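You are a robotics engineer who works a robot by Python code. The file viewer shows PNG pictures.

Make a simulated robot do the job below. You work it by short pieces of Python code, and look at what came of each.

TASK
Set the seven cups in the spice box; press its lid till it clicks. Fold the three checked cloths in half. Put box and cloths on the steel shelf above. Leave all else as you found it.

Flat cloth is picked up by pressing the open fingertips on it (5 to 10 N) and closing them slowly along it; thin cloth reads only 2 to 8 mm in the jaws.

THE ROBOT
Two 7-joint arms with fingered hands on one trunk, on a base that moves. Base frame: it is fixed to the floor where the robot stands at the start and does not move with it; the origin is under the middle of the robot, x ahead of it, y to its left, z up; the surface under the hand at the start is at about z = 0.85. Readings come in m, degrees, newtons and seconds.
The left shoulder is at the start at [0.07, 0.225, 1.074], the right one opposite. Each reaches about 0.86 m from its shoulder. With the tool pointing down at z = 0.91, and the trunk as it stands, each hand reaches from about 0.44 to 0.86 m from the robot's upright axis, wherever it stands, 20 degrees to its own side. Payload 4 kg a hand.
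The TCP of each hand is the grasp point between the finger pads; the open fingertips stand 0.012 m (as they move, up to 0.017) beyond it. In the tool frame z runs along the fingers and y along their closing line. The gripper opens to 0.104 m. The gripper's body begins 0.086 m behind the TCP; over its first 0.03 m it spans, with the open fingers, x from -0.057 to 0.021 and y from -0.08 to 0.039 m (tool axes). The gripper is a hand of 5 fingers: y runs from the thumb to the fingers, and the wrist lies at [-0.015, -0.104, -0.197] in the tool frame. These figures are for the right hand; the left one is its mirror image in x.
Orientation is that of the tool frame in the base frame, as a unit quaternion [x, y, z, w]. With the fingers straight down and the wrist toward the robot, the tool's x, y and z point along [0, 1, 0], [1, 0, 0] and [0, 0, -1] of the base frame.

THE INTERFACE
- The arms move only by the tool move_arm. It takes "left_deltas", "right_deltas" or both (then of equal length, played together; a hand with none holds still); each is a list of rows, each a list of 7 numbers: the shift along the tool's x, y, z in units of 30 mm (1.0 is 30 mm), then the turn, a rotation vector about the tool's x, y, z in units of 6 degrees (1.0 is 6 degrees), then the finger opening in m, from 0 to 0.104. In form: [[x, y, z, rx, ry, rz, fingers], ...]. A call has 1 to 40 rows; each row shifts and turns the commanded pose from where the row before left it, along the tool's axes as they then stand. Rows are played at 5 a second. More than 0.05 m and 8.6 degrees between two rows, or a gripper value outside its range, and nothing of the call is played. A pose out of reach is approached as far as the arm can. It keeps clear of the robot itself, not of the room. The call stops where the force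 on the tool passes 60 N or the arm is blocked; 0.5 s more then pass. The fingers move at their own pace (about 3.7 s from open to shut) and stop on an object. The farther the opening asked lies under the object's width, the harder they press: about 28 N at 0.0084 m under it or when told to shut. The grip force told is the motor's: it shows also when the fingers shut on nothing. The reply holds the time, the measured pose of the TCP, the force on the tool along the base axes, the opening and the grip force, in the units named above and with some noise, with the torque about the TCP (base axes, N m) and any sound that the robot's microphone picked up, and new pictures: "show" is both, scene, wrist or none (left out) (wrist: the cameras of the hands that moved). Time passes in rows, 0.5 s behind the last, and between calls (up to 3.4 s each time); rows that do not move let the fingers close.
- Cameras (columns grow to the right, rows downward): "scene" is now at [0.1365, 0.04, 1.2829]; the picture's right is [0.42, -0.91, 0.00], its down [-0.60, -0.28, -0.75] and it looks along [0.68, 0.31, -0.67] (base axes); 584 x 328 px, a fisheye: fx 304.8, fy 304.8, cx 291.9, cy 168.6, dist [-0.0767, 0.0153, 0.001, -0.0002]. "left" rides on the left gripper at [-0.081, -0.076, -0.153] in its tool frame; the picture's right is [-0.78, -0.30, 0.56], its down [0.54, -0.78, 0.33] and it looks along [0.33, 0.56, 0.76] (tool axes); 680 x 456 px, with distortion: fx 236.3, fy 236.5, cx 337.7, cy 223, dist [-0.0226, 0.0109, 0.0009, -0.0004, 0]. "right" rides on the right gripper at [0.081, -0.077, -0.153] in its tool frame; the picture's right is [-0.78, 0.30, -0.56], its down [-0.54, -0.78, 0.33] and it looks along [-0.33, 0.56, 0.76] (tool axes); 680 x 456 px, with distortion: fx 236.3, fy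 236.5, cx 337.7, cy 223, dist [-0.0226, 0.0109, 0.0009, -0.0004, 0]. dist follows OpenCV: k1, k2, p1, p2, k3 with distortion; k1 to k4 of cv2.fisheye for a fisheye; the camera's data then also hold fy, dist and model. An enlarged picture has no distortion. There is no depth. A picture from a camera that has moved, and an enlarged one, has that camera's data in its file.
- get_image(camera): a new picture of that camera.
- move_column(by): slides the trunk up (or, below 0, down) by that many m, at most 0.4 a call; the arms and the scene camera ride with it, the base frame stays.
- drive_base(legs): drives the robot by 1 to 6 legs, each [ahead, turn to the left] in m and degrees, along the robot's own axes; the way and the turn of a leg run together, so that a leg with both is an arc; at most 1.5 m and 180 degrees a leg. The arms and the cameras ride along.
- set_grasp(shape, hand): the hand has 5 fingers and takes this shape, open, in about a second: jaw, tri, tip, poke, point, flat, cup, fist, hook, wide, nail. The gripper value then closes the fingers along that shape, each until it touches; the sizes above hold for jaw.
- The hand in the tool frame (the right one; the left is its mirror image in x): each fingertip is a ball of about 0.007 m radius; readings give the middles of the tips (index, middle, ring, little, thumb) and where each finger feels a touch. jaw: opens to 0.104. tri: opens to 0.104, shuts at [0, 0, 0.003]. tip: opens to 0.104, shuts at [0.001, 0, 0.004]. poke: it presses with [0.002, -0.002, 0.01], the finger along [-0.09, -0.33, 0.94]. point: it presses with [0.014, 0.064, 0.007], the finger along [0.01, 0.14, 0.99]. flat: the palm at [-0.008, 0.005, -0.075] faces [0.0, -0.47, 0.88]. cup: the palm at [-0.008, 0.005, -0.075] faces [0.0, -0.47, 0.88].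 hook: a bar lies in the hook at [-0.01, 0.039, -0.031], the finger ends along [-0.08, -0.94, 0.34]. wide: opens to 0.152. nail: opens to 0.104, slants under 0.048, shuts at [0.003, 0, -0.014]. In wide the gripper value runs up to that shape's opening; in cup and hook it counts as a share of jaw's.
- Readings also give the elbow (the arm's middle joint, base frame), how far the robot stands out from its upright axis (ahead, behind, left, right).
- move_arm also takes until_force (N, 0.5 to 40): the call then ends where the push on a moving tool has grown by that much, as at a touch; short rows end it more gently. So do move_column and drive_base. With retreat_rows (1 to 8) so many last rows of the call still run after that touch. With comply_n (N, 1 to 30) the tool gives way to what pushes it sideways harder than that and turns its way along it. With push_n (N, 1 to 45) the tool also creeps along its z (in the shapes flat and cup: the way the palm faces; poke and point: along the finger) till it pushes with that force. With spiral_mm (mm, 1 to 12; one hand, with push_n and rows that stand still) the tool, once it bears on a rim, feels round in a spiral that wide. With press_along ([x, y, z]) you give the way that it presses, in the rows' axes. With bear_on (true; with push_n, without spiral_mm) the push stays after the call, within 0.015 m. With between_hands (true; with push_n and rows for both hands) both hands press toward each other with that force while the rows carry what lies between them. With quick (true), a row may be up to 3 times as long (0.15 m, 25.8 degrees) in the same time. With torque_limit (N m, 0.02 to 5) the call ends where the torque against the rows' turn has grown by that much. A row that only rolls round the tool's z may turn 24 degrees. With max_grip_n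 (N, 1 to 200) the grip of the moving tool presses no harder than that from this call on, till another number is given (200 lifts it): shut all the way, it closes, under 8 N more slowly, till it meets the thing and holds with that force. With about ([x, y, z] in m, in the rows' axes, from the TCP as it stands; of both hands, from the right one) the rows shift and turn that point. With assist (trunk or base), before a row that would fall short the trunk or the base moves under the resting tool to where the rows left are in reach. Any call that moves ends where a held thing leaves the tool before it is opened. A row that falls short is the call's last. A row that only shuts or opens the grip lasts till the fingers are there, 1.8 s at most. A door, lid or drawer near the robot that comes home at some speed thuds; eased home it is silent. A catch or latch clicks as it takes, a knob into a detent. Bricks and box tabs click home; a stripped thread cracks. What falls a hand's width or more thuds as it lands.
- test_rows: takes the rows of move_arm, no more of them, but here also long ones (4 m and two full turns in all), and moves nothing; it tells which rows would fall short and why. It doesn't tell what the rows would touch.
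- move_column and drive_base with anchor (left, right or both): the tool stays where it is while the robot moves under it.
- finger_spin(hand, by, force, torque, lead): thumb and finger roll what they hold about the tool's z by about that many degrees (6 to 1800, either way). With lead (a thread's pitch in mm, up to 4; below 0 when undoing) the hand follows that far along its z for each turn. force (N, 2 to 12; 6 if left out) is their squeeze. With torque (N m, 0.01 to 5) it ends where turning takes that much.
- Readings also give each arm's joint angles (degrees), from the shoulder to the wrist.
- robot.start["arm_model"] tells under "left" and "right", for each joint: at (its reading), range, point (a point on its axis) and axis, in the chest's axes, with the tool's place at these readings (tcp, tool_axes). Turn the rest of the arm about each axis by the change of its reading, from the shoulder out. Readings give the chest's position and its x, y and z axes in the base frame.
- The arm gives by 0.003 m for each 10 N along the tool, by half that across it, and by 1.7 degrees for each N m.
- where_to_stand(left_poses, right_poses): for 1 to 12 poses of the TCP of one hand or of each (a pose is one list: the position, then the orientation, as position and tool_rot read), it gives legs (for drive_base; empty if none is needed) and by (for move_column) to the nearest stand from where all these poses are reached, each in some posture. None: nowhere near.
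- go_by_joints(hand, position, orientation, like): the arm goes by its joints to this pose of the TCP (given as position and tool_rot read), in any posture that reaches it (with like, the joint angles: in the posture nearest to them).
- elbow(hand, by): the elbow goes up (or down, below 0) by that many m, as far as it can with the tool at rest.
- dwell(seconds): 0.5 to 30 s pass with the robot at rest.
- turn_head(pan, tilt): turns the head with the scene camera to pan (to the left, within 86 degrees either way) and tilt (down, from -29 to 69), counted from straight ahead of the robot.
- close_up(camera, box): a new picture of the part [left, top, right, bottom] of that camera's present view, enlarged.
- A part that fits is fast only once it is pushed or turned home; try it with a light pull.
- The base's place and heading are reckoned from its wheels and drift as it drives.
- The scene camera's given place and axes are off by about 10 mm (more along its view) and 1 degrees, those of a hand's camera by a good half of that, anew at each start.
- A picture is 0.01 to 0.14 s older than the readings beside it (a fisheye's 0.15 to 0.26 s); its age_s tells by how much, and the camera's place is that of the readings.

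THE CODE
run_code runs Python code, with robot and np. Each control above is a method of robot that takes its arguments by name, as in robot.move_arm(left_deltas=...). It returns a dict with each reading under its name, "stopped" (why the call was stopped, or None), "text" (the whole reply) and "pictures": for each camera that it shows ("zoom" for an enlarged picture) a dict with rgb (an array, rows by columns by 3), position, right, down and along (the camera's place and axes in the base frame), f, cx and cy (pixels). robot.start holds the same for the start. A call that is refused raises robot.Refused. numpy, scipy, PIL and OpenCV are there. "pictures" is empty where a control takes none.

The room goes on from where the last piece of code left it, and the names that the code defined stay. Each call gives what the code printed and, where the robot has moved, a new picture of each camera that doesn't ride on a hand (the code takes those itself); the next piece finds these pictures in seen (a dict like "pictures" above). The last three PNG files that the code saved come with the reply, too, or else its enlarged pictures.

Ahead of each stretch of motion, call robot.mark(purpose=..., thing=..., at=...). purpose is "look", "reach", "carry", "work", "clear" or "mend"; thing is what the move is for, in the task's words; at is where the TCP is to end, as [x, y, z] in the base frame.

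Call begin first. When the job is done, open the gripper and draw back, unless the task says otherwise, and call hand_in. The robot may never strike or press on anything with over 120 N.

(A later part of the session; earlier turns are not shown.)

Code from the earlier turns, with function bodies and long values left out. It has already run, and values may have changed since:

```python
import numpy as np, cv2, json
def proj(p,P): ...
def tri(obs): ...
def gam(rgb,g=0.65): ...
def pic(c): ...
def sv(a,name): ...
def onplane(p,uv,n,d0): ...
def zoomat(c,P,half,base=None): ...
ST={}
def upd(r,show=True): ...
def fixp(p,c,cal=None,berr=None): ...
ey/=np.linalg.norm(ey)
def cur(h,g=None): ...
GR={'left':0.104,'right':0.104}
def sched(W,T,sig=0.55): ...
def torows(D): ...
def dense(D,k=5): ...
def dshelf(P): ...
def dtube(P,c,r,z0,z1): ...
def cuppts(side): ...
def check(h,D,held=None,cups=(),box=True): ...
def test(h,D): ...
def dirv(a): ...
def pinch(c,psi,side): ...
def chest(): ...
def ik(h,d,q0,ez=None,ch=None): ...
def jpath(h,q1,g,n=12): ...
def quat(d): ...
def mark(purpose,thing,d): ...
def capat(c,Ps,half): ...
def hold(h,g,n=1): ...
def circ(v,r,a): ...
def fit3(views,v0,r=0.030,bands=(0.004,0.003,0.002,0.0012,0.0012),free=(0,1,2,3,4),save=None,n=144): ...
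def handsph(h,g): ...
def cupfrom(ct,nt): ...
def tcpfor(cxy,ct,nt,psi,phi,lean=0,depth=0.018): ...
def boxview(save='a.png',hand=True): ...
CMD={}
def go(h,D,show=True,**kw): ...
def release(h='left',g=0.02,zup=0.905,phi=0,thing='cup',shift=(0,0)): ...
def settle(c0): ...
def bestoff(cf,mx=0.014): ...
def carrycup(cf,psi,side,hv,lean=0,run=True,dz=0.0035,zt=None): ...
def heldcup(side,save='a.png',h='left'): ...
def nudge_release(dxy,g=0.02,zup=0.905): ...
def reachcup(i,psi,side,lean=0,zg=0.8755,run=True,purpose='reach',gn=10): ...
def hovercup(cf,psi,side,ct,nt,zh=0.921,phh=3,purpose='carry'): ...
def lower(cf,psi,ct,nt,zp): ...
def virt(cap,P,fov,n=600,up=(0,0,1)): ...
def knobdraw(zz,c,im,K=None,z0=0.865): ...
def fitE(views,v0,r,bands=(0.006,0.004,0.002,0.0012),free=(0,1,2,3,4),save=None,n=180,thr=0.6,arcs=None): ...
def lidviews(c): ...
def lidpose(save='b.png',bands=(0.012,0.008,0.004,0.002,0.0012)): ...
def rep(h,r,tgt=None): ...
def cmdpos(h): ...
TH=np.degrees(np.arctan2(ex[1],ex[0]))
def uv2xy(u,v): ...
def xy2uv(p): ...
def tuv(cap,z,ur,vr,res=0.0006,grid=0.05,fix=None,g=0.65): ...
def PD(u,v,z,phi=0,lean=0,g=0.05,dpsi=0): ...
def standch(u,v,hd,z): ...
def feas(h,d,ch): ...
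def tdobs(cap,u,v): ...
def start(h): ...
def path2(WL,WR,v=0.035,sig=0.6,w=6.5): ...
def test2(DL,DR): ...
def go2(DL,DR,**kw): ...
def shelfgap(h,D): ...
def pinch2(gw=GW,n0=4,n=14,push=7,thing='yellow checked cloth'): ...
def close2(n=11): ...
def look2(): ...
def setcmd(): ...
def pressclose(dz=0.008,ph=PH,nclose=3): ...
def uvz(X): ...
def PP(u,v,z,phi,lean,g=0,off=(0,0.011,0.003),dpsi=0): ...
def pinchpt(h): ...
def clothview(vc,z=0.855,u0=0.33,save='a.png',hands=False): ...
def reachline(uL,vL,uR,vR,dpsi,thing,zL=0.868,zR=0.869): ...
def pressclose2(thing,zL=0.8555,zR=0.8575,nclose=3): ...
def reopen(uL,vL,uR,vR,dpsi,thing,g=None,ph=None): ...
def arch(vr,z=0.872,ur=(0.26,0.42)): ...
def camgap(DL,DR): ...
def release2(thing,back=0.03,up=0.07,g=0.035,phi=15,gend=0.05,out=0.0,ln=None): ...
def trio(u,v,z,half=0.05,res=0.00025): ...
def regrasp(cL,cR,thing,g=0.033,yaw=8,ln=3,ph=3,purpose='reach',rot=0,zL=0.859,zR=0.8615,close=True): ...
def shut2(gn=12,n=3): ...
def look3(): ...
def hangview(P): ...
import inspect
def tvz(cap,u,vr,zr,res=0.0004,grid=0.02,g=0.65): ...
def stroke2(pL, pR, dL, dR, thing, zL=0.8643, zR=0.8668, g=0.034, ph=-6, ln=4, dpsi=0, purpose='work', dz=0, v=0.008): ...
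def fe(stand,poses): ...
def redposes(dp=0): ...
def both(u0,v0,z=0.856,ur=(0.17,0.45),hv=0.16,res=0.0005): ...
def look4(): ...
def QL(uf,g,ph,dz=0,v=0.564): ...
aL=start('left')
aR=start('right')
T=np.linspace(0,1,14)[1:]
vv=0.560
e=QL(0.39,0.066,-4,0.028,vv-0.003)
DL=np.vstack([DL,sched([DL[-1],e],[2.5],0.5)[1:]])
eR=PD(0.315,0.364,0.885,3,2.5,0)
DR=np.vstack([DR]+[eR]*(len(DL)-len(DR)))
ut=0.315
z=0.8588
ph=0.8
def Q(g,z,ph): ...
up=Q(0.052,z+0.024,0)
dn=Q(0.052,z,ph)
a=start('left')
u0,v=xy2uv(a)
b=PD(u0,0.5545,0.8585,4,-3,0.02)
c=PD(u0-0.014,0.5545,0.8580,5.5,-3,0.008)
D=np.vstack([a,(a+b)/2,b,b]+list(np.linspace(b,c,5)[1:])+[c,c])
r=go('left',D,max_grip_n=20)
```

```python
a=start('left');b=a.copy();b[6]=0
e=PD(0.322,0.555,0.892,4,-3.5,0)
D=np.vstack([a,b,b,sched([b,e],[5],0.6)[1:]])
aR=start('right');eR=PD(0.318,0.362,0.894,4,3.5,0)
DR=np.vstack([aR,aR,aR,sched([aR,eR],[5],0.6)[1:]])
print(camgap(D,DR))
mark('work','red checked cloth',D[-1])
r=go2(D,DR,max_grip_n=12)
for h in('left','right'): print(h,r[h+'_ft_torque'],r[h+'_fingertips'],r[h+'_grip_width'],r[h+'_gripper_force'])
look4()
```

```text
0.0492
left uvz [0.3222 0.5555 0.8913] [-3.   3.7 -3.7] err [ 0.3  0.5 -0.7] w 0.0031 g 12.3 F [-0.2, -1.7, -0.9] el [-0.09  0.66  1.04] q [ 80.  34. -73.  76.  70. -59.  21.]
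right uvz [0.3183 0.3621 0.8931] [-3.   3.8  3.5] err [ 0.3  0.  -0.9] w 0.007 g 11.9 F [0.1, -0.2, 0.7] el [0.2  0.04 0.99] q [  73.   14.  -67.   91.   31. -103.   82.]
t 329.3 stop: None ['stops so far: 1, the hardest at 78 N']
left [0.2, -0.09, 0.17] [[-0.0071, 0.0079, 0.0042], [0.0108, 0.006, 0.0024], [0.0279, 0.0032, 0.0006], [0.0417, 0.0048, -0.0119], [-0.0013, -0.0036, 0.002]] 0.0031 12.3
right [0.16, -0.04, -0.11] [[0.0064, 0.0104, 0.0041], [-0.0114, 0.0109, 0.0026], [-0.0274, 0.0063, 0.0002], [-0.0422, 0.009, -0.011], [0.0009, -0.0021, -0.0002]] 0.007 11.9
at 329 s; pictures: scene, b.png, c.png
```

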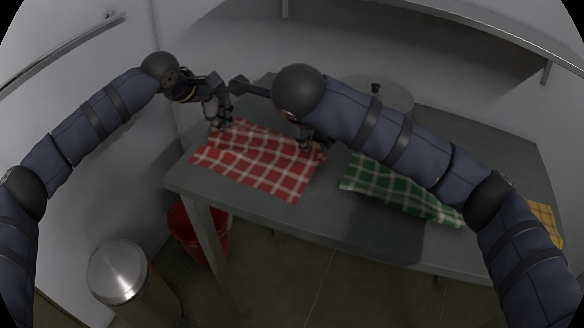

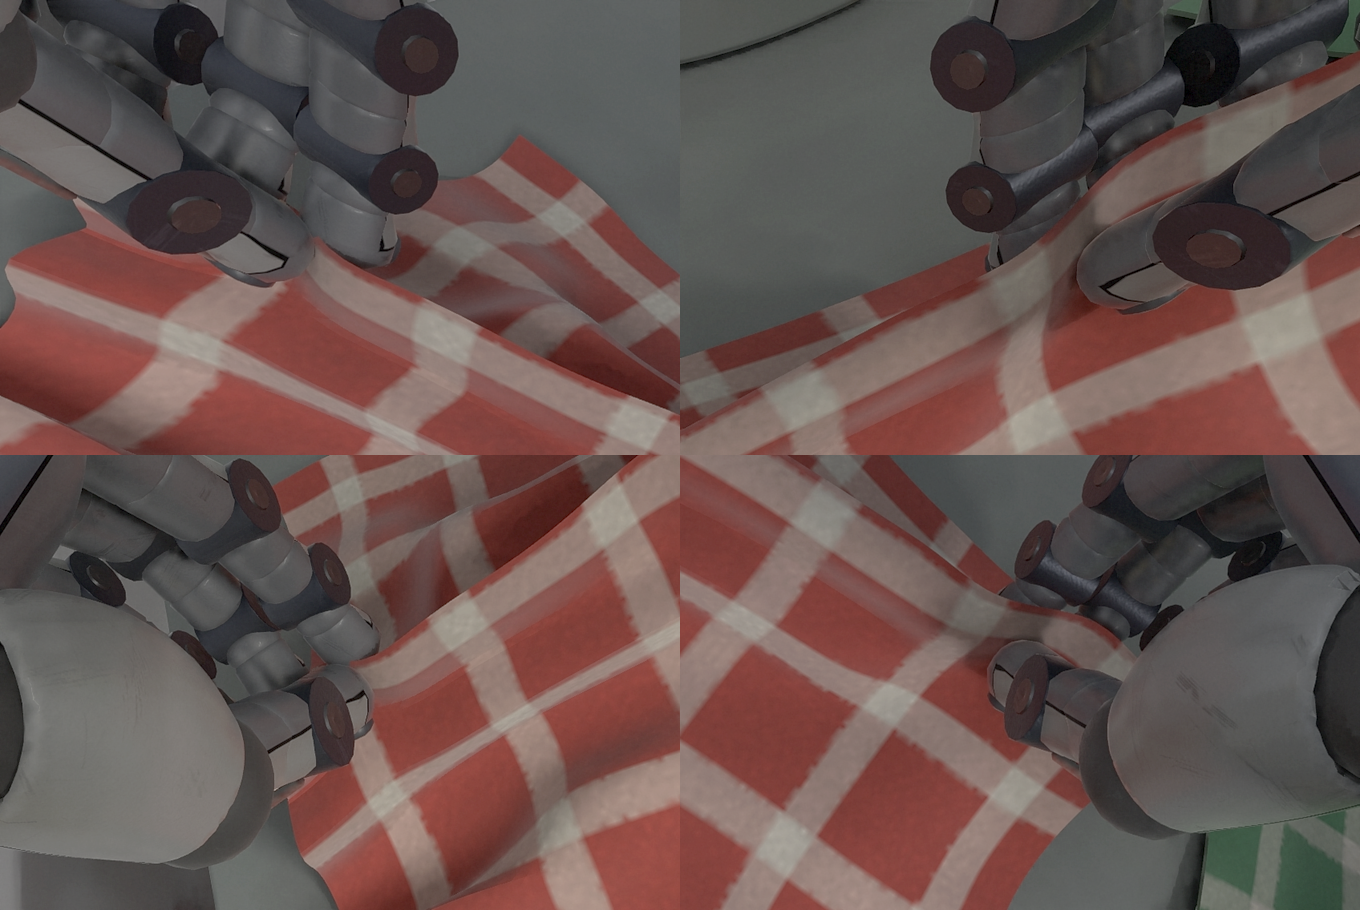

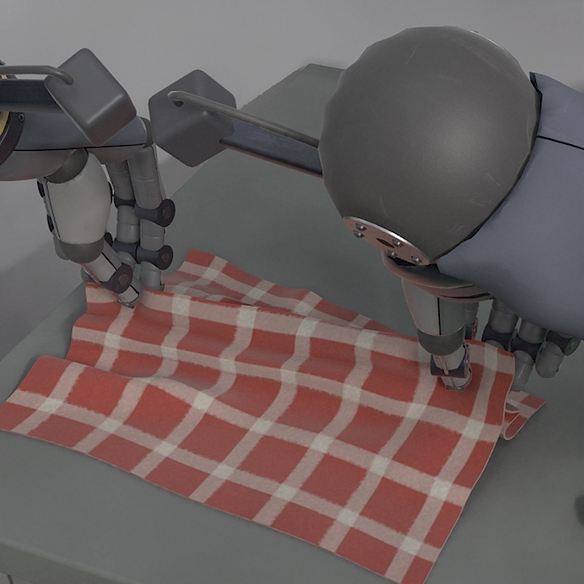

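```python
WL=[start('left'),PD(0.335,0.555,0.965,7,-5,0),PD(0.408,0.555,1.012,12,-5,0)]
WR=[start('right'),PD(0.335,0.362,0.965,7,5,0),PD(0.408,0.362,1.012,12,5,0)]
DL,DR=path2(WL,WR,[0.014,0.016],sig=0.9)
print(len(DL),shelfgap('left',DL),shelfgap('right',DR),camgap(DL,DR),check('right',DR))
if test2(DL,DR):
    mark('work','red checked cloth',DL[-1]);r=go2(DL,DR,max_grip_n=12)
    cs=capat('scene',[PD(0.408,v,z)[:3] for v in(0.36,0.46,0.56) for z in(0.9,0.99)],32)
    sv(tvz(cs,0.410,(0.30,0.63),(0.84,1.05),0.0004),'a.png')
    sv(np.hstack([gam(pic('left')['rgb']),gam(pic('right')['rgb'])]),'b.png')
    sv(gam(zoomat('scene',PD(0.408,0.46,0.94)[:3],68)['rgb']),'c.png')
```

```text
16 0.0415 0.0415 0.0503 {'shelf': 0.0415, 'wall': 0.2419, 'hand-box': 0.1124, 'low': 0.8835}
test: every row is in reach
left uvz [0.4088 0.5553 1.0109] [-2.8 11.8 -5.1] err [ 0.8  0.2 -1.1] w 0.0031 g 12.0 F [-2.7, 0.1, -1.6] el [-0.03  0.6   1.09] q [ 91.  20. -68.  51.  75. -59.   8.]
right uvz [0.4086 0.3618 1.0114] [-2.9 11.9  5. ] err [ 0.6 -0.2 -0.6] w 0.007 g 12.0 F [-1.0, 0.1, 1.8] el [0.2  0.05 1.06] q [ 85.  13. -62.  76.  30. -96.  70.]
t 332.6 stop: None ['stops so far: 1, the hardest at 78 N']
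at 333 s; pictures: scene, a.png, b.png, c.png
```

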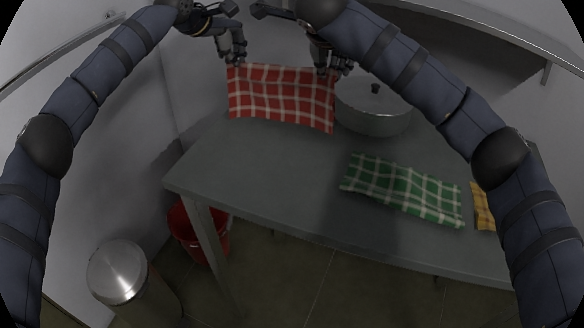

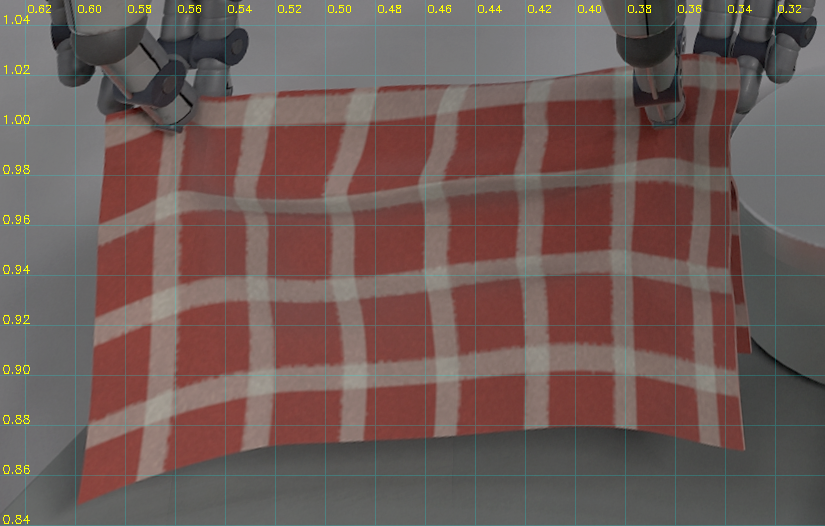

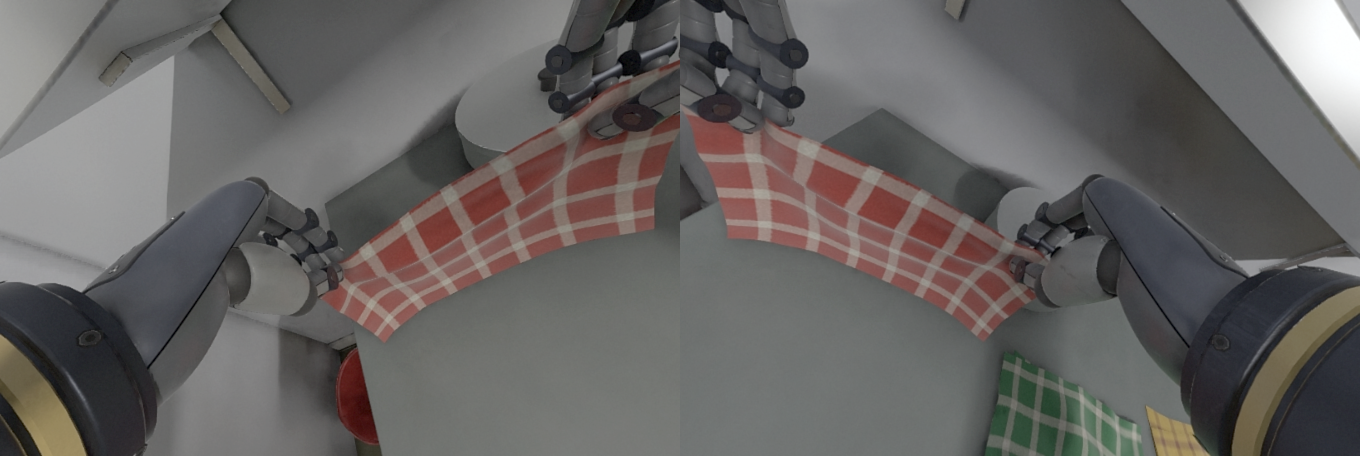

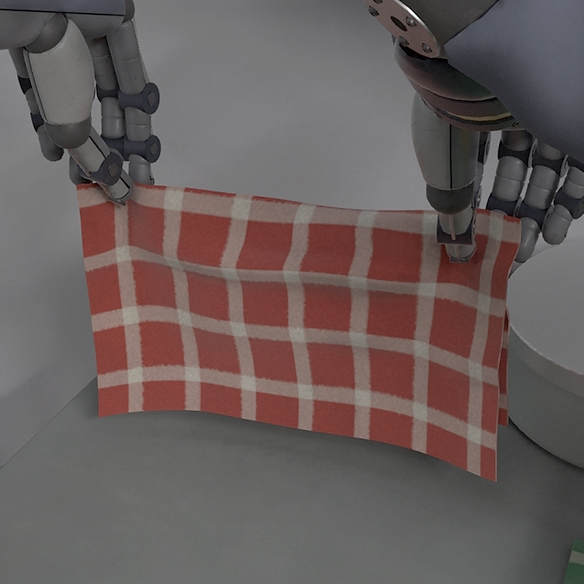

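```python
pL=fixp(pic('left'),'left');pR=fixp(pic('right'),'right');pS=fixp(zoomat('scene',PD(0.408,0.46,0.94)[:3],68),'scene')
for nm,obs in(('NL',[(pL,(388,341)),(pR,(48,238)),(pS,(100,417))]),('NR',[(pL,(654,230)),(pR,(305,340)),(pS,(497,482))]),
              ('s4',[(pL,(492,276)),(pR,(171,272)),(pS,(307,425))]),('s2',[(pL,(433,297)),(pR,(106,250)),(pS,(192,411))])):
    X,e=tri(obs);print(nm,uvz(X),np.round(e,4))
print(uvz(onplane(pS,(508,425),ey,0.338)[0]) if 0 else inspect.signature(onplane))
```

```text
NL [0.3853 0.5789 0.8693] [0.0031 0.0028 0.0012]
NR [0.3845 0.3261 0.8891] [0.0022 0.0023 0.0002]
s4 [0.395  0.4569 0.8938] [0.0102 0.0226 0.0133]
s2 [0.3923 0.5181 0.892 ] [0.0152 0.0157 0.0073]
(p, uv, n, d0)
at 333 s; pictures: 1305_zoom.png
```

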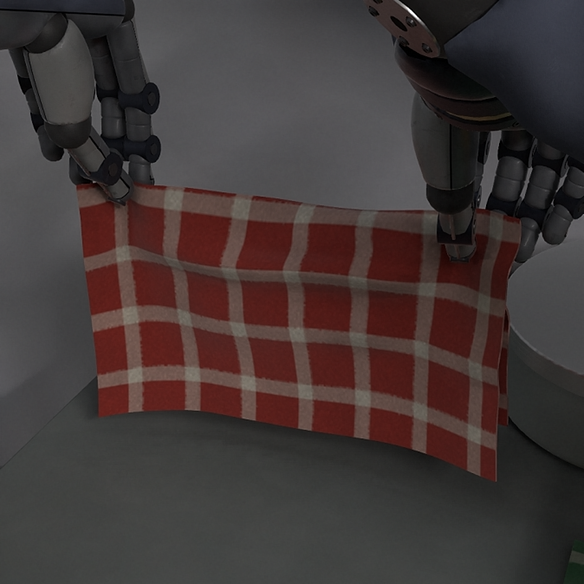

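```python
def arcW(h,uc,zc,a,b,v,ph0,ph1,zend,ln=5,n=9,th0=None,dpsi=0,dv=0):
    s=1 if h=='left' else -1;st=start(h);u0=xy2uv(st)[0]
    t0=np.arcsin((uc-(u0-0.004))/a) if th0 is None else np.radians(th0);t1=np.arccos((zend-zc)/b);W=[st]
    for k,t in enumerate(np.linspace(t0,t1,n)):
        f=k/(n-1);W.append(PD(uc-a*np.sin(t),v+dv*f,zc+b*np.cos(t),ph0+(ph1-ph0)*f,-s*ln,0,dpsi*f))
    return W
WL=arcW('left',0.383,0.852,0.145,0.140,0.5545,13,22,0.869)
WR=arcW('right',0.383,0.852,0.135,0.120,0.3635,13,22,0.870,dpsi=4)
DL,DR=path2(WL,WR,[0.012]+[0.017]*6+[0.014,0.011],sig=0.6)
print(len(DL),shelfgap('left',DL),shelfgap('right',DR),camgap(DL,DR),check('right',DR))
print(np.array([np.r_[uvz(a),uvz(b)] for a,b in zip(DL,DR)])[::2])
if test2(DL,DR) and camgap(DL,DR)>0.047:
    mark('work','red checked cloth',DL[-1]);r=go2(DL,DR,max_grip_n=12)
    sv(both(0.3,0.465,z=0.856,ur=(0.20,0.44)),'a.png')
    sv(gam(zoomat('scene',PD(0.31,0.46,0.86)[:3],68)['rgb']),'c.png')
    sv(np.hstack([gam(pic('left')['rgb']),gam(pic('right')['rgb'])]),'b.png')
```

```text
22 0.0415 0.0415 0.058 {'shelf': 0.0415, 'wall': 0.2419, 'hand-box': 0.0924, 'low': 0.8576}
[[0.408  0.555  1.012  0.408  0.362  1.012 ]
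 [0.4071 0.5549 1.0072 0.4071 0.3623 1.0028]
 [0.4046 0.5546 0.9954 0.4047 0.3632 0.9799]
 [0.3839 0.5545 0.9913 0.3855 0.3635 0.9714]
 [0.351  0.5545 0.9878 0.3552 0.3635 0.9688]
 [0.3198 0.5545 0.9772 0.3263 0.3635 0.9602]
 [0.2917 0.5545 0.9598 0.3001 0.3635 0.9459]
 [0.2684 0.5545 0.9365 0.2782 0.3635 0.9266]
 [0.2522 0.5545 0.9107 0.2627 0.3635 0.9051]
 [0.2434 0.5545 0.8876 0.254  0.3635 0.8856]
 [0.2394 0.5545 0.8703 0.2499 0.3635 0.8711]]
test: every row is in reach
left uvz [0.2395 0.5545 0.8693] [-3.  21.7 -5. ] err [ 0.4 -0.1  0.3] w 0.0031 g 11.6 F [-1.7, -0.8, 0.8] el [-0.22  0.71  1.  ] q [ 66.  56. -71. 107.  47. -40.  41.]
right uvz [0.2496 0.3639 0.8701] [ 1.  21.8  5.4] err [0.1 0.4 0.1] w 0.007 g 11.8 F [-0.4, 1.3, 3.6] el [0.19 0.03 0.96] q [  68.   15.  -80.  110.   11. -108.   94.]
t 337.8 stop: None ['stops so far: 1, the hardest at 78 N']
at 338 s; pictures: scene, a.png, c.png, b.png
```

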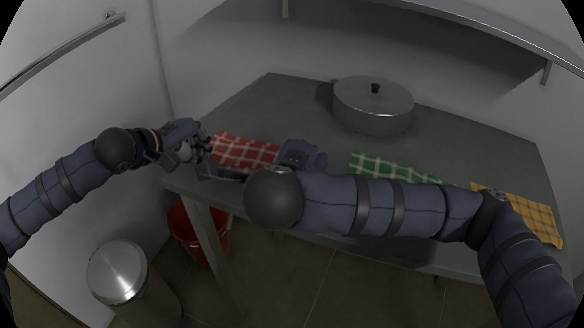

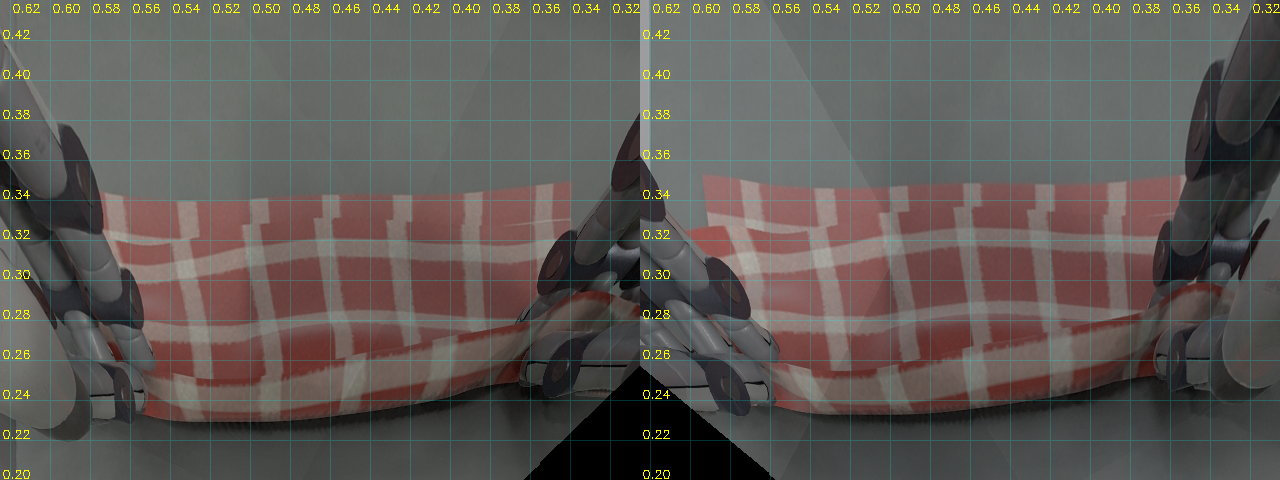

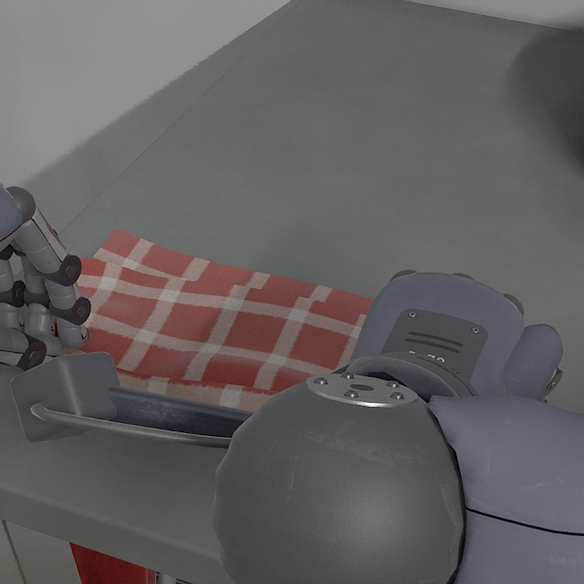

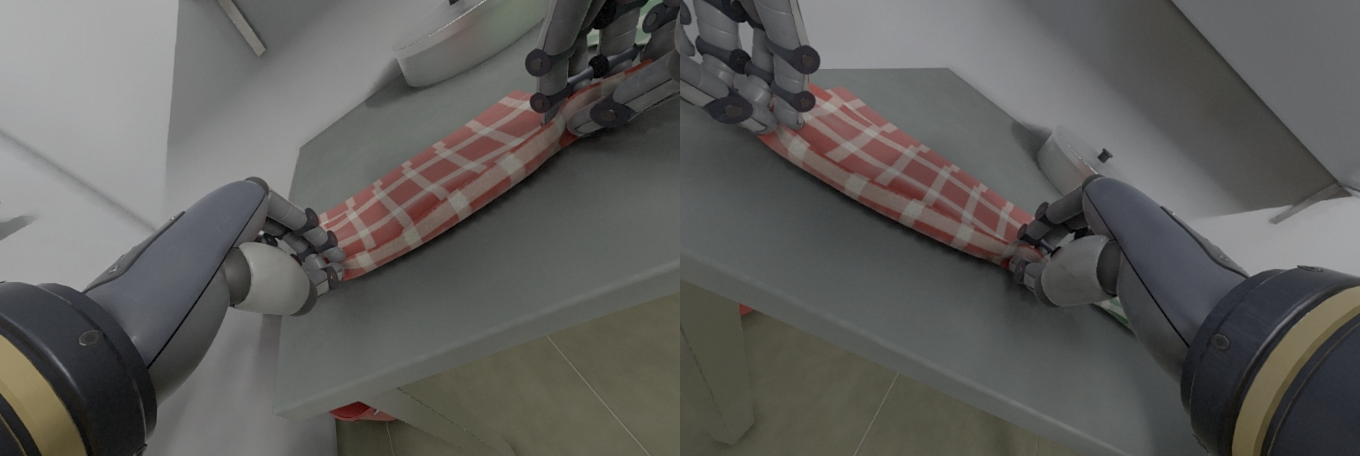

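```python
D=[]
for h,s in(('left',1),('right',-1)):
    a=start(h);u,v=xy2uv(a);dp=a[3]-TH
    m=PD(u+0.002,v,0.872,17,-s*5,0.034,dp)
    b=PD(u+0.006,v,0.876,12,-s*5,0.034,dp)
    c=PD(u+0.010,v,0.899,6,-s*5,0.034,dp)
    e=PD(0.280,v+s*0.002,0.903,0,-s*5,0.034,dp)
    D.append(np.vstack([a,np.r_[(a[:6]+m[:6])/2,0.034],m,(m+b)/2,b,sched([b,c,e],[2.5,2.5],0.6)[1:]]))
print(len(D[0]),camgap(*D))
if test2(*D):
    mark('clear','red checked cloth',D[0][-1]);r=go2(*D)
    sv(both(0.3,0.465,z=0.856,ur=(0.19,0.40)),'a.png')
    sv(gam(zoomat('scene',PD(0.29,0.46,0.86)[:3],68)['rgb']),'c.png')
    sv(np.hstack([gam(pic('left')['rgb']),gam(pic('right')['rgb'])]),'b.png')
```

```text
13 0.0634
test: every row is in reach
left uvz [0.2804 0.5564 0.9028] [-3.1  0.3 -5.2] err [ 0.4 -0.1 -0.2] w 0.0341 g 0.1 F [-2.3, 0.1, -1.8] el [-0.12  0.68  1.05] q [ 82.  40. -74.  84.  74. -64.  23.]
right uvz [0.2804 0.362  0.9024] [ 1.2 -0.2  4.9] err [ 0.5  0.5 -0.6] w 0.0334 g 0.0 F [-0.9, 0.4, 0.1] el [0.19 0.03 0.98] q [  71.   15.  -63.   97.   34. -106.   81.]
t 340.7 stop: None ['stops so far: 1, the hardest at 78 N']
at 341 s; pictures: scene, a.png, c.png, b.png
```

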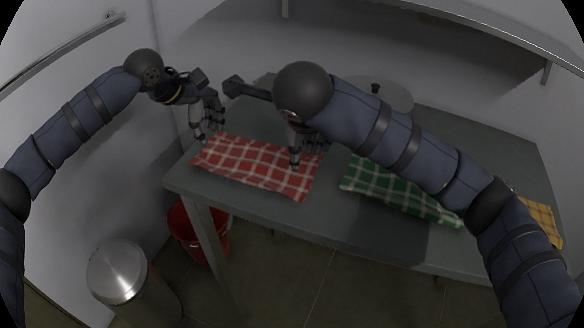

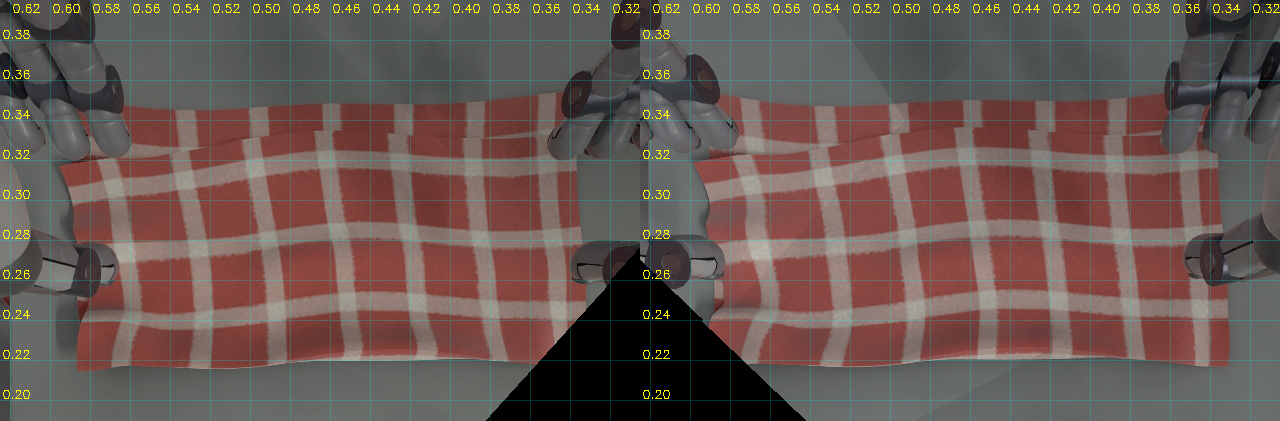

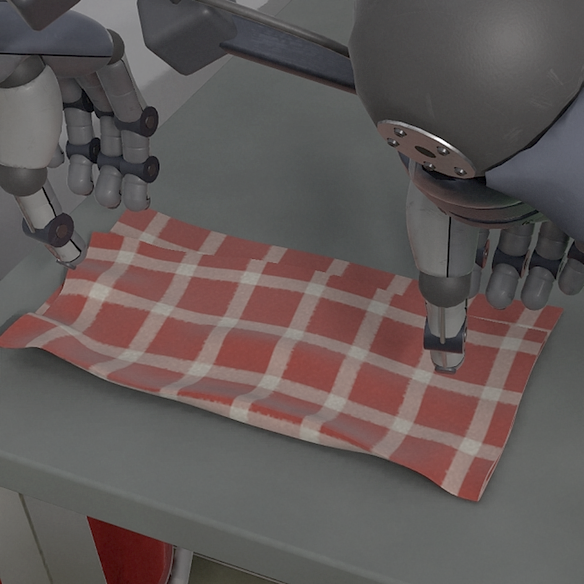

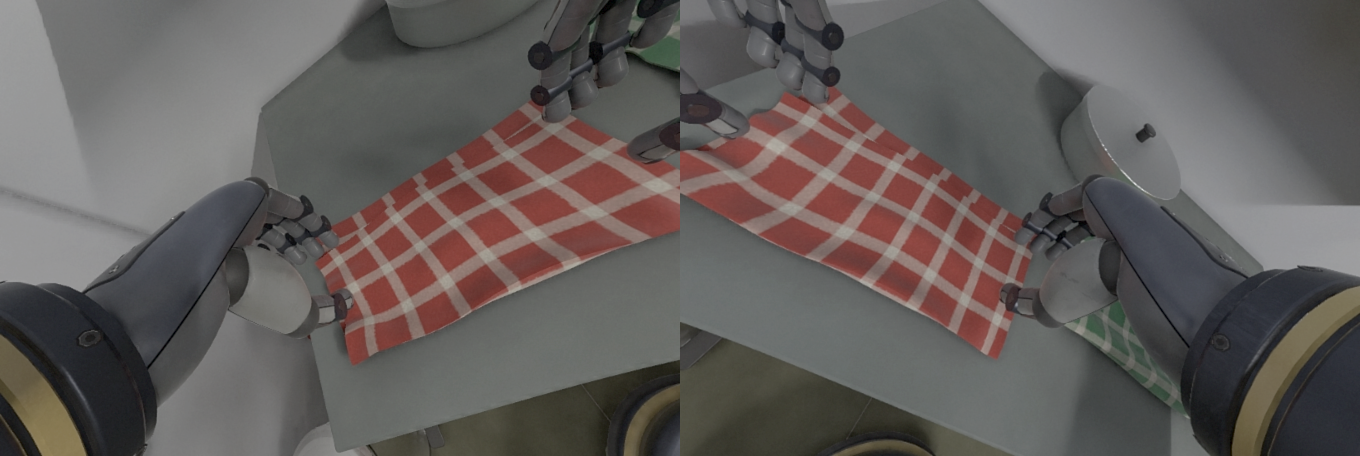

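```python
r=stroke2((0.279,0.561),(0.290,0.366),(0.040,-0.004),(0.028,-0.002),'red checked cloth',ln=4.5,zL=0.8645,zR=0.8668)
if r:
    sv(both(0.3,0.465,z=0.856,ur=(0.19,0.40)),'a.png')
    sv(gam(zoomat('scene',PD(0.29,0.46,0.86)[:3],68)['rgb']),'c.png')
```

```text
13 0.1546 0.1543 0.0556
test: every row is in reach
left uvz [0.318  0.5572 0.8661] [-3.1 -5.8 -4.5] err [-1.   0.3  1.6] w 0.0346 g 0.1 F [-3.2, -0.1, 3.2] el [-0.07  0.64  1.04] q [ 82.  29. -75.  66.  75. -66.  15.]
right uvz [0.3178 0.3647 0.8683] [-2.9 -5.7  4.6] err [-0.1  0.8  1.5] w 0.0336 g 0.1 F [-0.9, 0.1, 4.0] el [0.19 0.04 0.98] q [  70.   13.  -63.   85.   36. -100.   79.]
t 343.6 stop: None ['stops so far: 1, the hardest at 78 N']
at 344 s; pictures: scene, a.png, c.png
```

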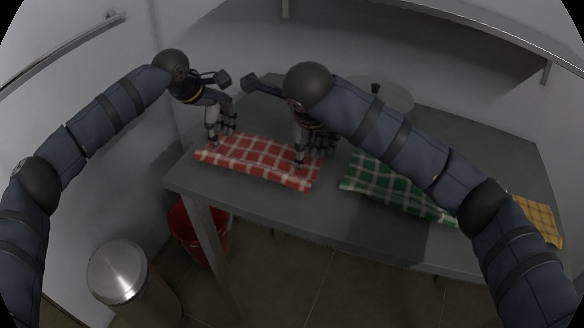

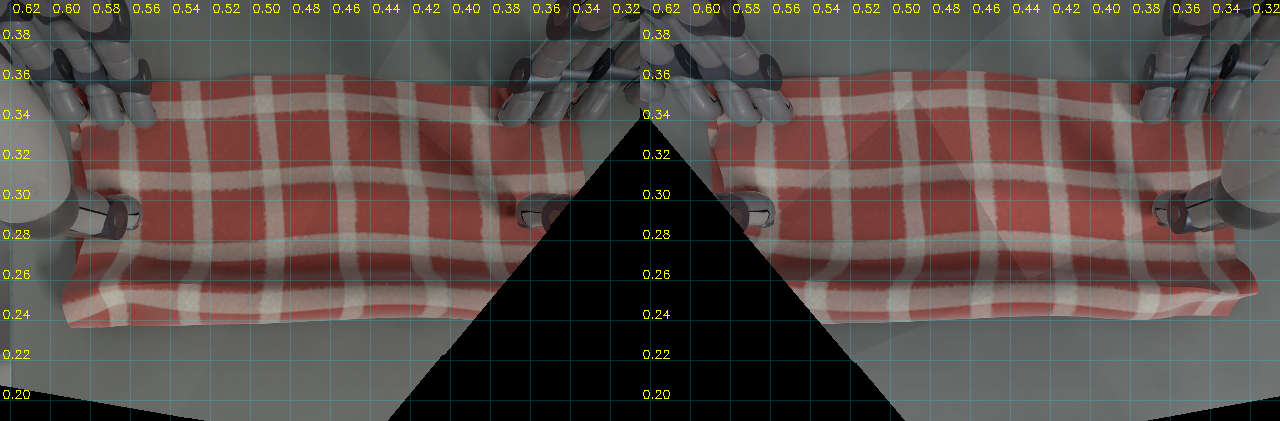

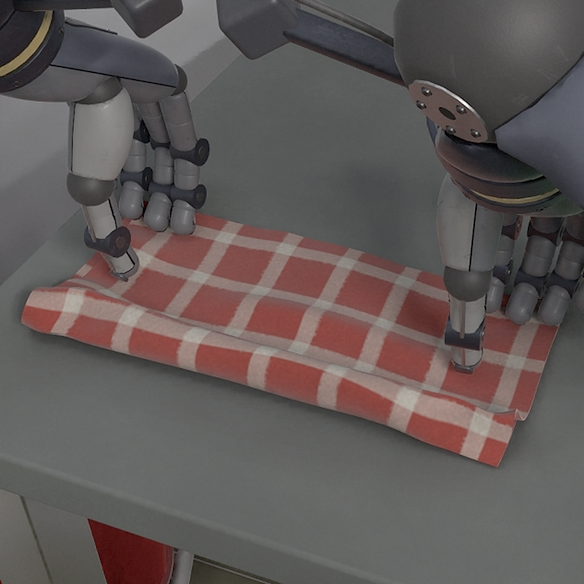

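```python
def VB(h,u,v,z,gam_=5,r=0.0946,ln=52,g=0.104):
    s=1 if h=='left' else -1
    p=np.array([u,v])+0.003*dirv(gam_)+s*r*dirv(gam_+90)
    return PD(p[0],p[1],z,0,-s*ln,g,gam_)
def boxposes(g1,g2):
    return [(n,VB('left',*p),VB('right',*p)) for n,p in(('pick',(0.561,0.265,0.886,g1)),('out',(0.27,0.23,0.93,g1)),('up',(0.27,0.22,1.25,g2)),('set',(0.55,0.215,1.226,g2)))]
for st in[(-0.17,0.185,5,1.20),(-0.17,0.185,5,1.12),(-0.14,0.195,4,1.20)]:
    print(st);fe(st,boxposes(5,3))
sv(gam(zoomat('scene',PD(0.561,0.265,0.89)[:3],48)['rgb']),'a.png')
```

```text
(-0.17, 0.185, 5, 1.2)
  pick l q=[ 54.  22. -46.  48.  94. -40.   9.] e=0.0 m=45 el=[0.13 0.55 1.03] | r q=[ 55.  20. -49.  49.  92. -37.  13.] e=0.0 m=43 el=[ 0.19 -0.11  1.03]
  out l q=[ 44.  67. -72. 128.  30. -24. 101.] e=0.0 m=16 el=[-0.04  0.72  1.1 ] | r q=[  77.   64. -111.  128.    1.  -23.  138.] e=0.0 m=16 el=[ 0.1  -0.31  1.16]
  up l q=[ 74.  54. -35. 127.  85. -73.  87.] e=0.0 m=17 el=[0.06 0.69 1.16] | r q=[ 74.  55. -33. 130.  83. -75.  92.] e=0.0 m=14 el=[ 0.14 -0.28  1.16]
  set l q=[ 80.  18. -34.  60.  71. -71.  43.] e=0.0 m=41 el=[0.19 0.53 1.16] | r q=[ 79.  28. -37.  66.  77. -69.  46.] e=0.0 m=46 el=[ 0.23 -0.15  1.16]
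(-0.17, 0.185, 5, 1.12)
  pick l q=[ 68.  32. -70.  58. 107. -34.  21.] e=0.0 m=55 el=[0.14 0.6  1.02] | r q=[ 69.  29. -72.  59. 103. -32.  27.] e=0.0 m=52 el=[ 0.21 -0.15  1.02]
  out l q=[ 70.  72. -86. 134.  42. -28. 103.] e=0.0 m=10 el=[-0.03  0.73  1.08] | r q=[ 72.  69. -89. 135.  38. -30. 108.] e=0.0 m=9 el=[ 0.07 -0.32  1.08]
  up l q=[  78.   32.  -17.  117.   81. -100.   86.] e=0.0 m=15 el=[0.14 0.61 1.08] | r q=[  78.   31.  -15.  120.   78. -104.   90.] e=0.0 m=11 el=[ 0.21 -0.18  1.08]
  set l q=[ 87.   1.  -0.  50.  41. -88.  34.] e=0.0 m=24 el=[0.21 0.45 1.12] | r q=[ 85.   7.   0.  56.  43. -92.  35.] e=0.0 m=23 el=[ 0.25 -0.04  1.11]
(-0.14, 0.195, 4, 1.2)
  pick l q=[ 52.  31. -55.  62.  94. -33.  20.] e=0.0 m=54 el=[0.14 0.6  1.03] | r q=[ 54.  26. -57.  60.  92. -33.  21.] e=0.0 m=49 el=[ 0.21 -0.14  1.03]
  out l q=[ 37.  70. -69. 134.  20. -26. 108.] e=0.0 m=10 el=[-0.02  0.73  1.1 ] | r q=[  76.   67. -112.  133.   -3.  -24.  139.] e=0.0 m=11 el=[ 0.11 -0.31  1.16]
  up l q=[ 73.  55. -31. 133.  86. -75.  92.] e=0.0 m=11 el=[0.09 0.7  1.16] | r q=[ 73.  56. -30. 134.  85. -76.  94.] e=0.0 m=10 el=[ 0.15 -0.28  1.16]
  set l q=[ 80.  26. -43.  72.  77. -67.  53.] e=0.0 m=48 el=[0.2  0.58 1.16] | r q=[ 79.  33. -42.  74.  81. -67.  51.] e=0.0 m=48 el=[ 0.24 -0.17  1.16]
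at 344 s; pictures: a.png
```

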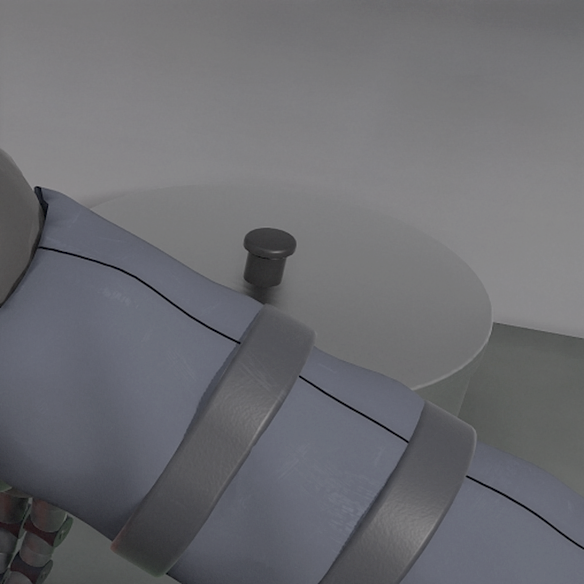

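```python
b0=xy2uv(np.array(ST['robot x, y, heading'][:2]));hd=ST['robot x, y, heading'][2]-TH;print(b0,hd)
c=b0+0.58*dirv(hd)
W=[]
for h,s in(('left',1),('right',-1)):
    a=start(h);u,v=xy2uv(a)
    W.append([a,PD(u,v,0.905,-4,-s*7,0.05),VB(h,c[0],c[1],0.965,hd,0.135)])
DL,DR=path2(*W,[0.014,0.03],sig=0.7)
print(len(DL),camgap(DL,DR),shelfgap('left',DL),shelfgap('right',DR),check('right',DR),check('left',DL))
if test2(DL,DR):
    mark('clear','red checked cloth',DL[-1]);r=go2(DL,DR)
    robot.mark(purpose='reach',thing='spice box',at=[float(x) for x in VB('right',0.561,0.265,0.886)[:3]])
    r=upd(robot.drive_base(legs=[[0.09,-16.0]]));CMD.clear();setcmd()
    print(xy2uv(np.array(r['robot x, y, heading'][:2])),r['robot x, y, heading'][2]-TH,[ (uvz(cur(h)),cur(h)[3:6].round(1)) for h in('left','right')])
    sv(gam(zoomat('scene',PD(0.561,0.265,0.89)[:3],48)['rgb']),'a.png')
    sv(np.hstack([gam(pic('left')['rgb']),gam(pic('right')['rgb'])]),'b.png')
```

```text
[-0.26497596  0.15977153] 22.250747262783943
15 0.0556 0.1481 0.1035 {'shelf': 0.1035, 'wall': 0.3006, 'hand-box': 0.0868, 'low': 0.8538} {'shelf': 0.1481, 'wall': 0.3209, 'hand-box': 0.248, 'low': 0.8515}
test: every row is in reach
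left uvz [0.2239 0.506  0.9643] [ 19.4  -0.1 -52. ] err [ 0.5  0.5 -0.7] w 0.102 g 0.1 F [-2.1, -0.1, -1.3] el [-0.22  0.71  1.01] q [ 66.  58. -60. 106.  84. -42.  61.]
right uvz [0.3266 0.2553 0.9639] [19.2  0.  52. ] err [ 0.8 -0.4 -1.1] w 0.1039 g 0.2 F [0.9, 0.8, -1.5] el [ 0.14 -0.16  0.92] q [ 47.  46. -30. 106.  74. -60.  57.]
t 347.0 stop: None ['stops so far: 1, the hardest at 78 N']
t 348.7 stopped: None
  left [0.4069, 0.3592, 0.9637] [0.616, 0.655, -0.302, 0.317] F [-2.7, 2.1, -1.3] w 0.102 g 0.2 el [0.049, 0.699, 1.008]
  right [0.4229, 0.0894, 0.963] [0.618, 0.653, 0.3, -0.318] F [0.3, -0.3, -1.4] w 0.1039 g 0.1 el [0.111, -0.247, 0.925]
[-0.17819837  0.18186792] 6.550747262783943 [(array([0.3879, 0.3797, 0.9637]), array([  3.4,  -0.3, -51.9])), (array([0.4177, 0.1111, 0.963 ]), array([ 3.2, -0.1, 51.9]))]
at 349 s; pictures: scene, a.png, b.png
```

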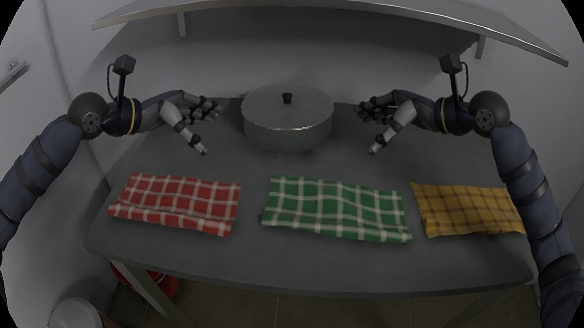

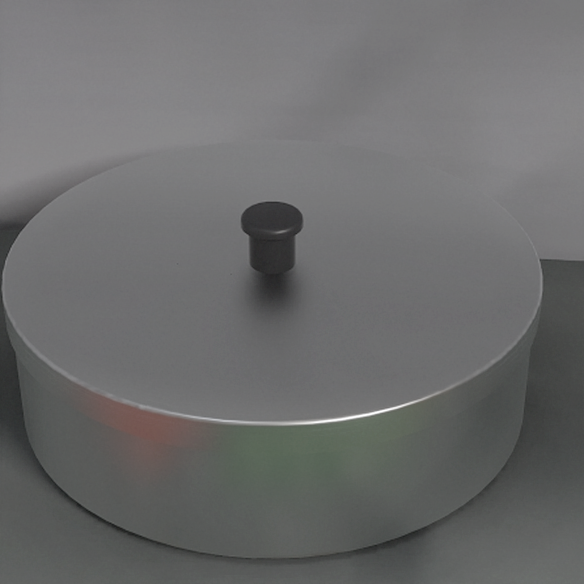

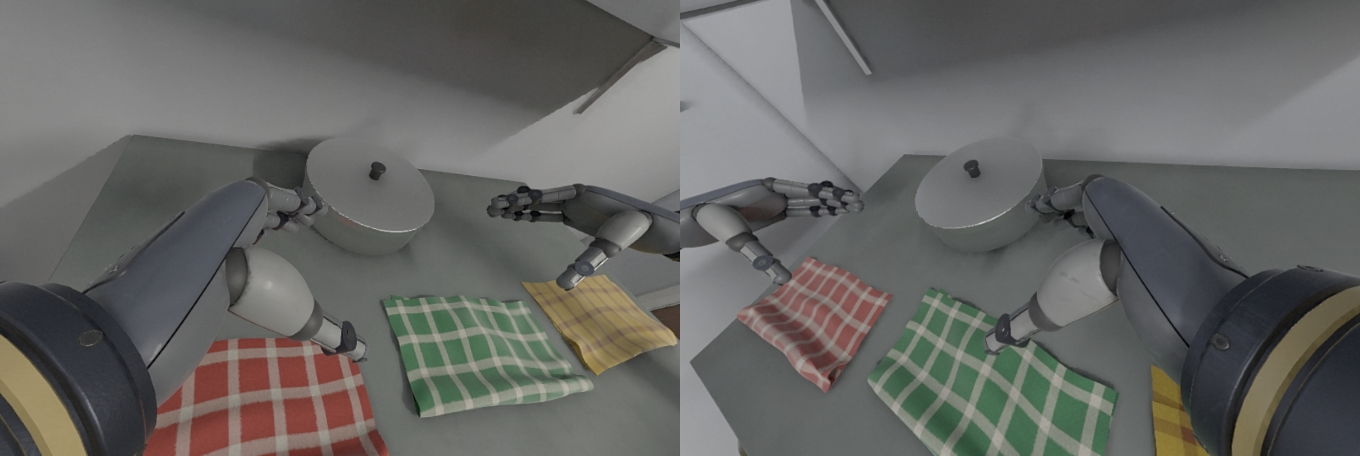

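```python
K=PD(0.561,0.265,0.936)[:3]
zs={c:zoomat(c,K,h) for c,h in(('scene',24),('left',57),('right',57))}
ims=[]
for c,p in zs.items():
    im=gam(p['rgb']).copy();q=proj(fixp(p,c),K)[0];cv2.drawMarker(im,(int(q[0]),int(q[1])),(0,255,0),0,20,1);print(c,q);ims.append(im[:456])
sv(np.hstack(ims),'a.png')
ims=[]
for c,hf in(('scene',52),('left',110),('right',110)):
    p=zoomat(c,PD(0.561,0.265,0.89)[:3],hf);im=gam(p['rgb']).copy();pf=fixp(p,c)
    for z,rr,col in((0.9155,0.104,(0,255,0)),(0.9005,0.104,(255,255,0)),(0.8505,0.1016,(0,255,255))):
        for a in np.arange(0,360,6):
            q=proj(pf,PD(*(np.array([0.561,0.265])+rr*dirv(a)),z)[:3])[0];cv2.circle(im,(int(round(q[0])),int(round(q[1]))),1,col,-1)
    ims.append(im[-520:-64] if c=='scene' else im[:456])
sv(np.hstack(ims),'b.png')
```

```text
scene [270.60627756 319.68276289]
left [333.79439742 228.68577142]
right [357.41000843 227.86956808]
Traceback (most recent call last):
  File "code139", line 7, in <module>
    sv(np.hstack(ims),'a.png')
       ~~~~~~~~~^^^^^
ValueError: all the input array dimensions except for the concatenation axis must match exactly, but along dimension 0, the array at index 0 has size 456 and the array at index 1 has size 455
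at 349 s; pictures: 1396_zoom.png, 1398_zoom.png, 1400_zoom.png
```

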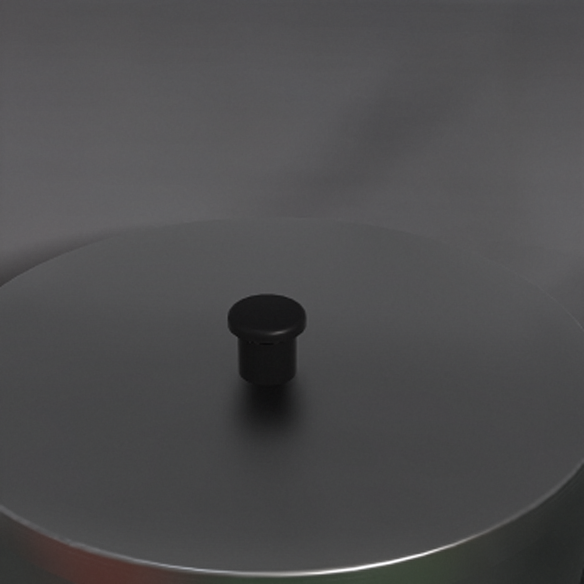

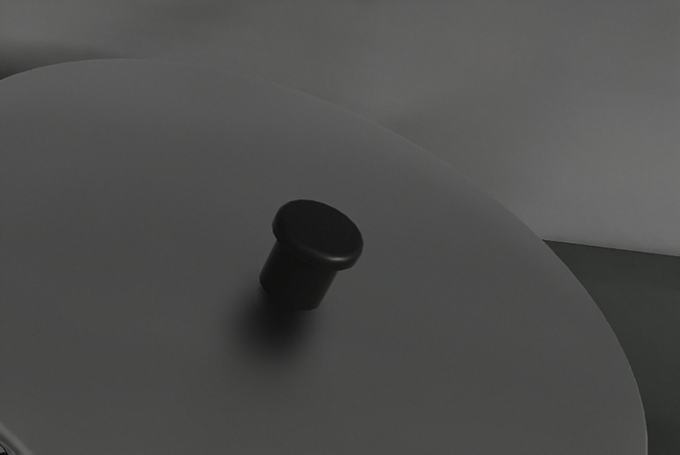

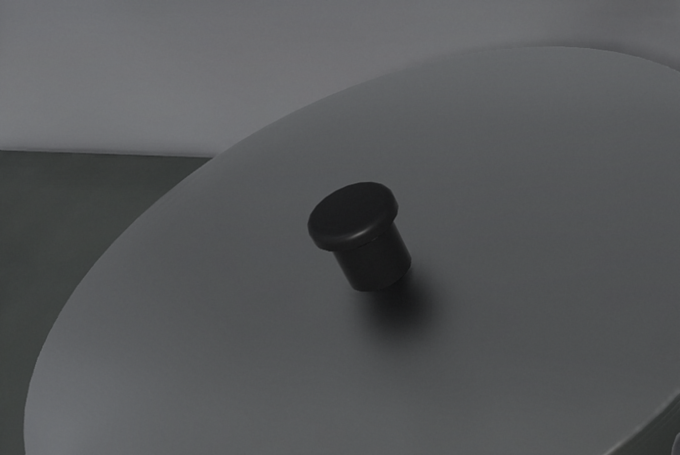

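```python
X,e=tri([(fixp(zs['scene'],'scene'),(267,313)),(fixp(zs['left'],'left'),(320,229)),(fixp(zs['right'],'right'),(352,210))]);print(uvz(X),e)
X2,e=tri([(fixp(zs['left'],'left'),(320,229)),(fixp(zs['right'],'right'),(352,210))]);print(uvz(X2),e)
BC=xy2uv(X)
ims=[]
for c,hf in(('scene',52),('left',110),('right',110)):
    p=zoomat(c,PD(*BC,0.89)[:3],hf);im=gam(p['rgb']).copy();pf=fixp(p,c)
    for z,rr,col in((0.9155,0.104,(0,255,0)),(0.9005,0.104,(255,255,0)),(0.8505,0.1016,(0,255,255))):
        for a in np.arange(0,360,6):
            q=proj(pf,PD(*(BC+rr*dirv(a)),z)[:3])[0];cv2.circle(im,(int(round(q[0])),int(round(q[1]))),1,col,-1)
    ims.append(im[-500:-50] if c=='scene' else im[:450])
sv(np.hstack(ims[1:]),'b.png');sv(ims[0],'a.png')
```

```text
[0.5637 0.2673 0.9364] [0.0009299578030008145, 0.00247085978491937, 0.002341944503088423]
[0.5636 0.268  0.9364] [0.0023417236343537887, 0.0023417236343536057]
at 349 s; pictures: b.png, a.png
```

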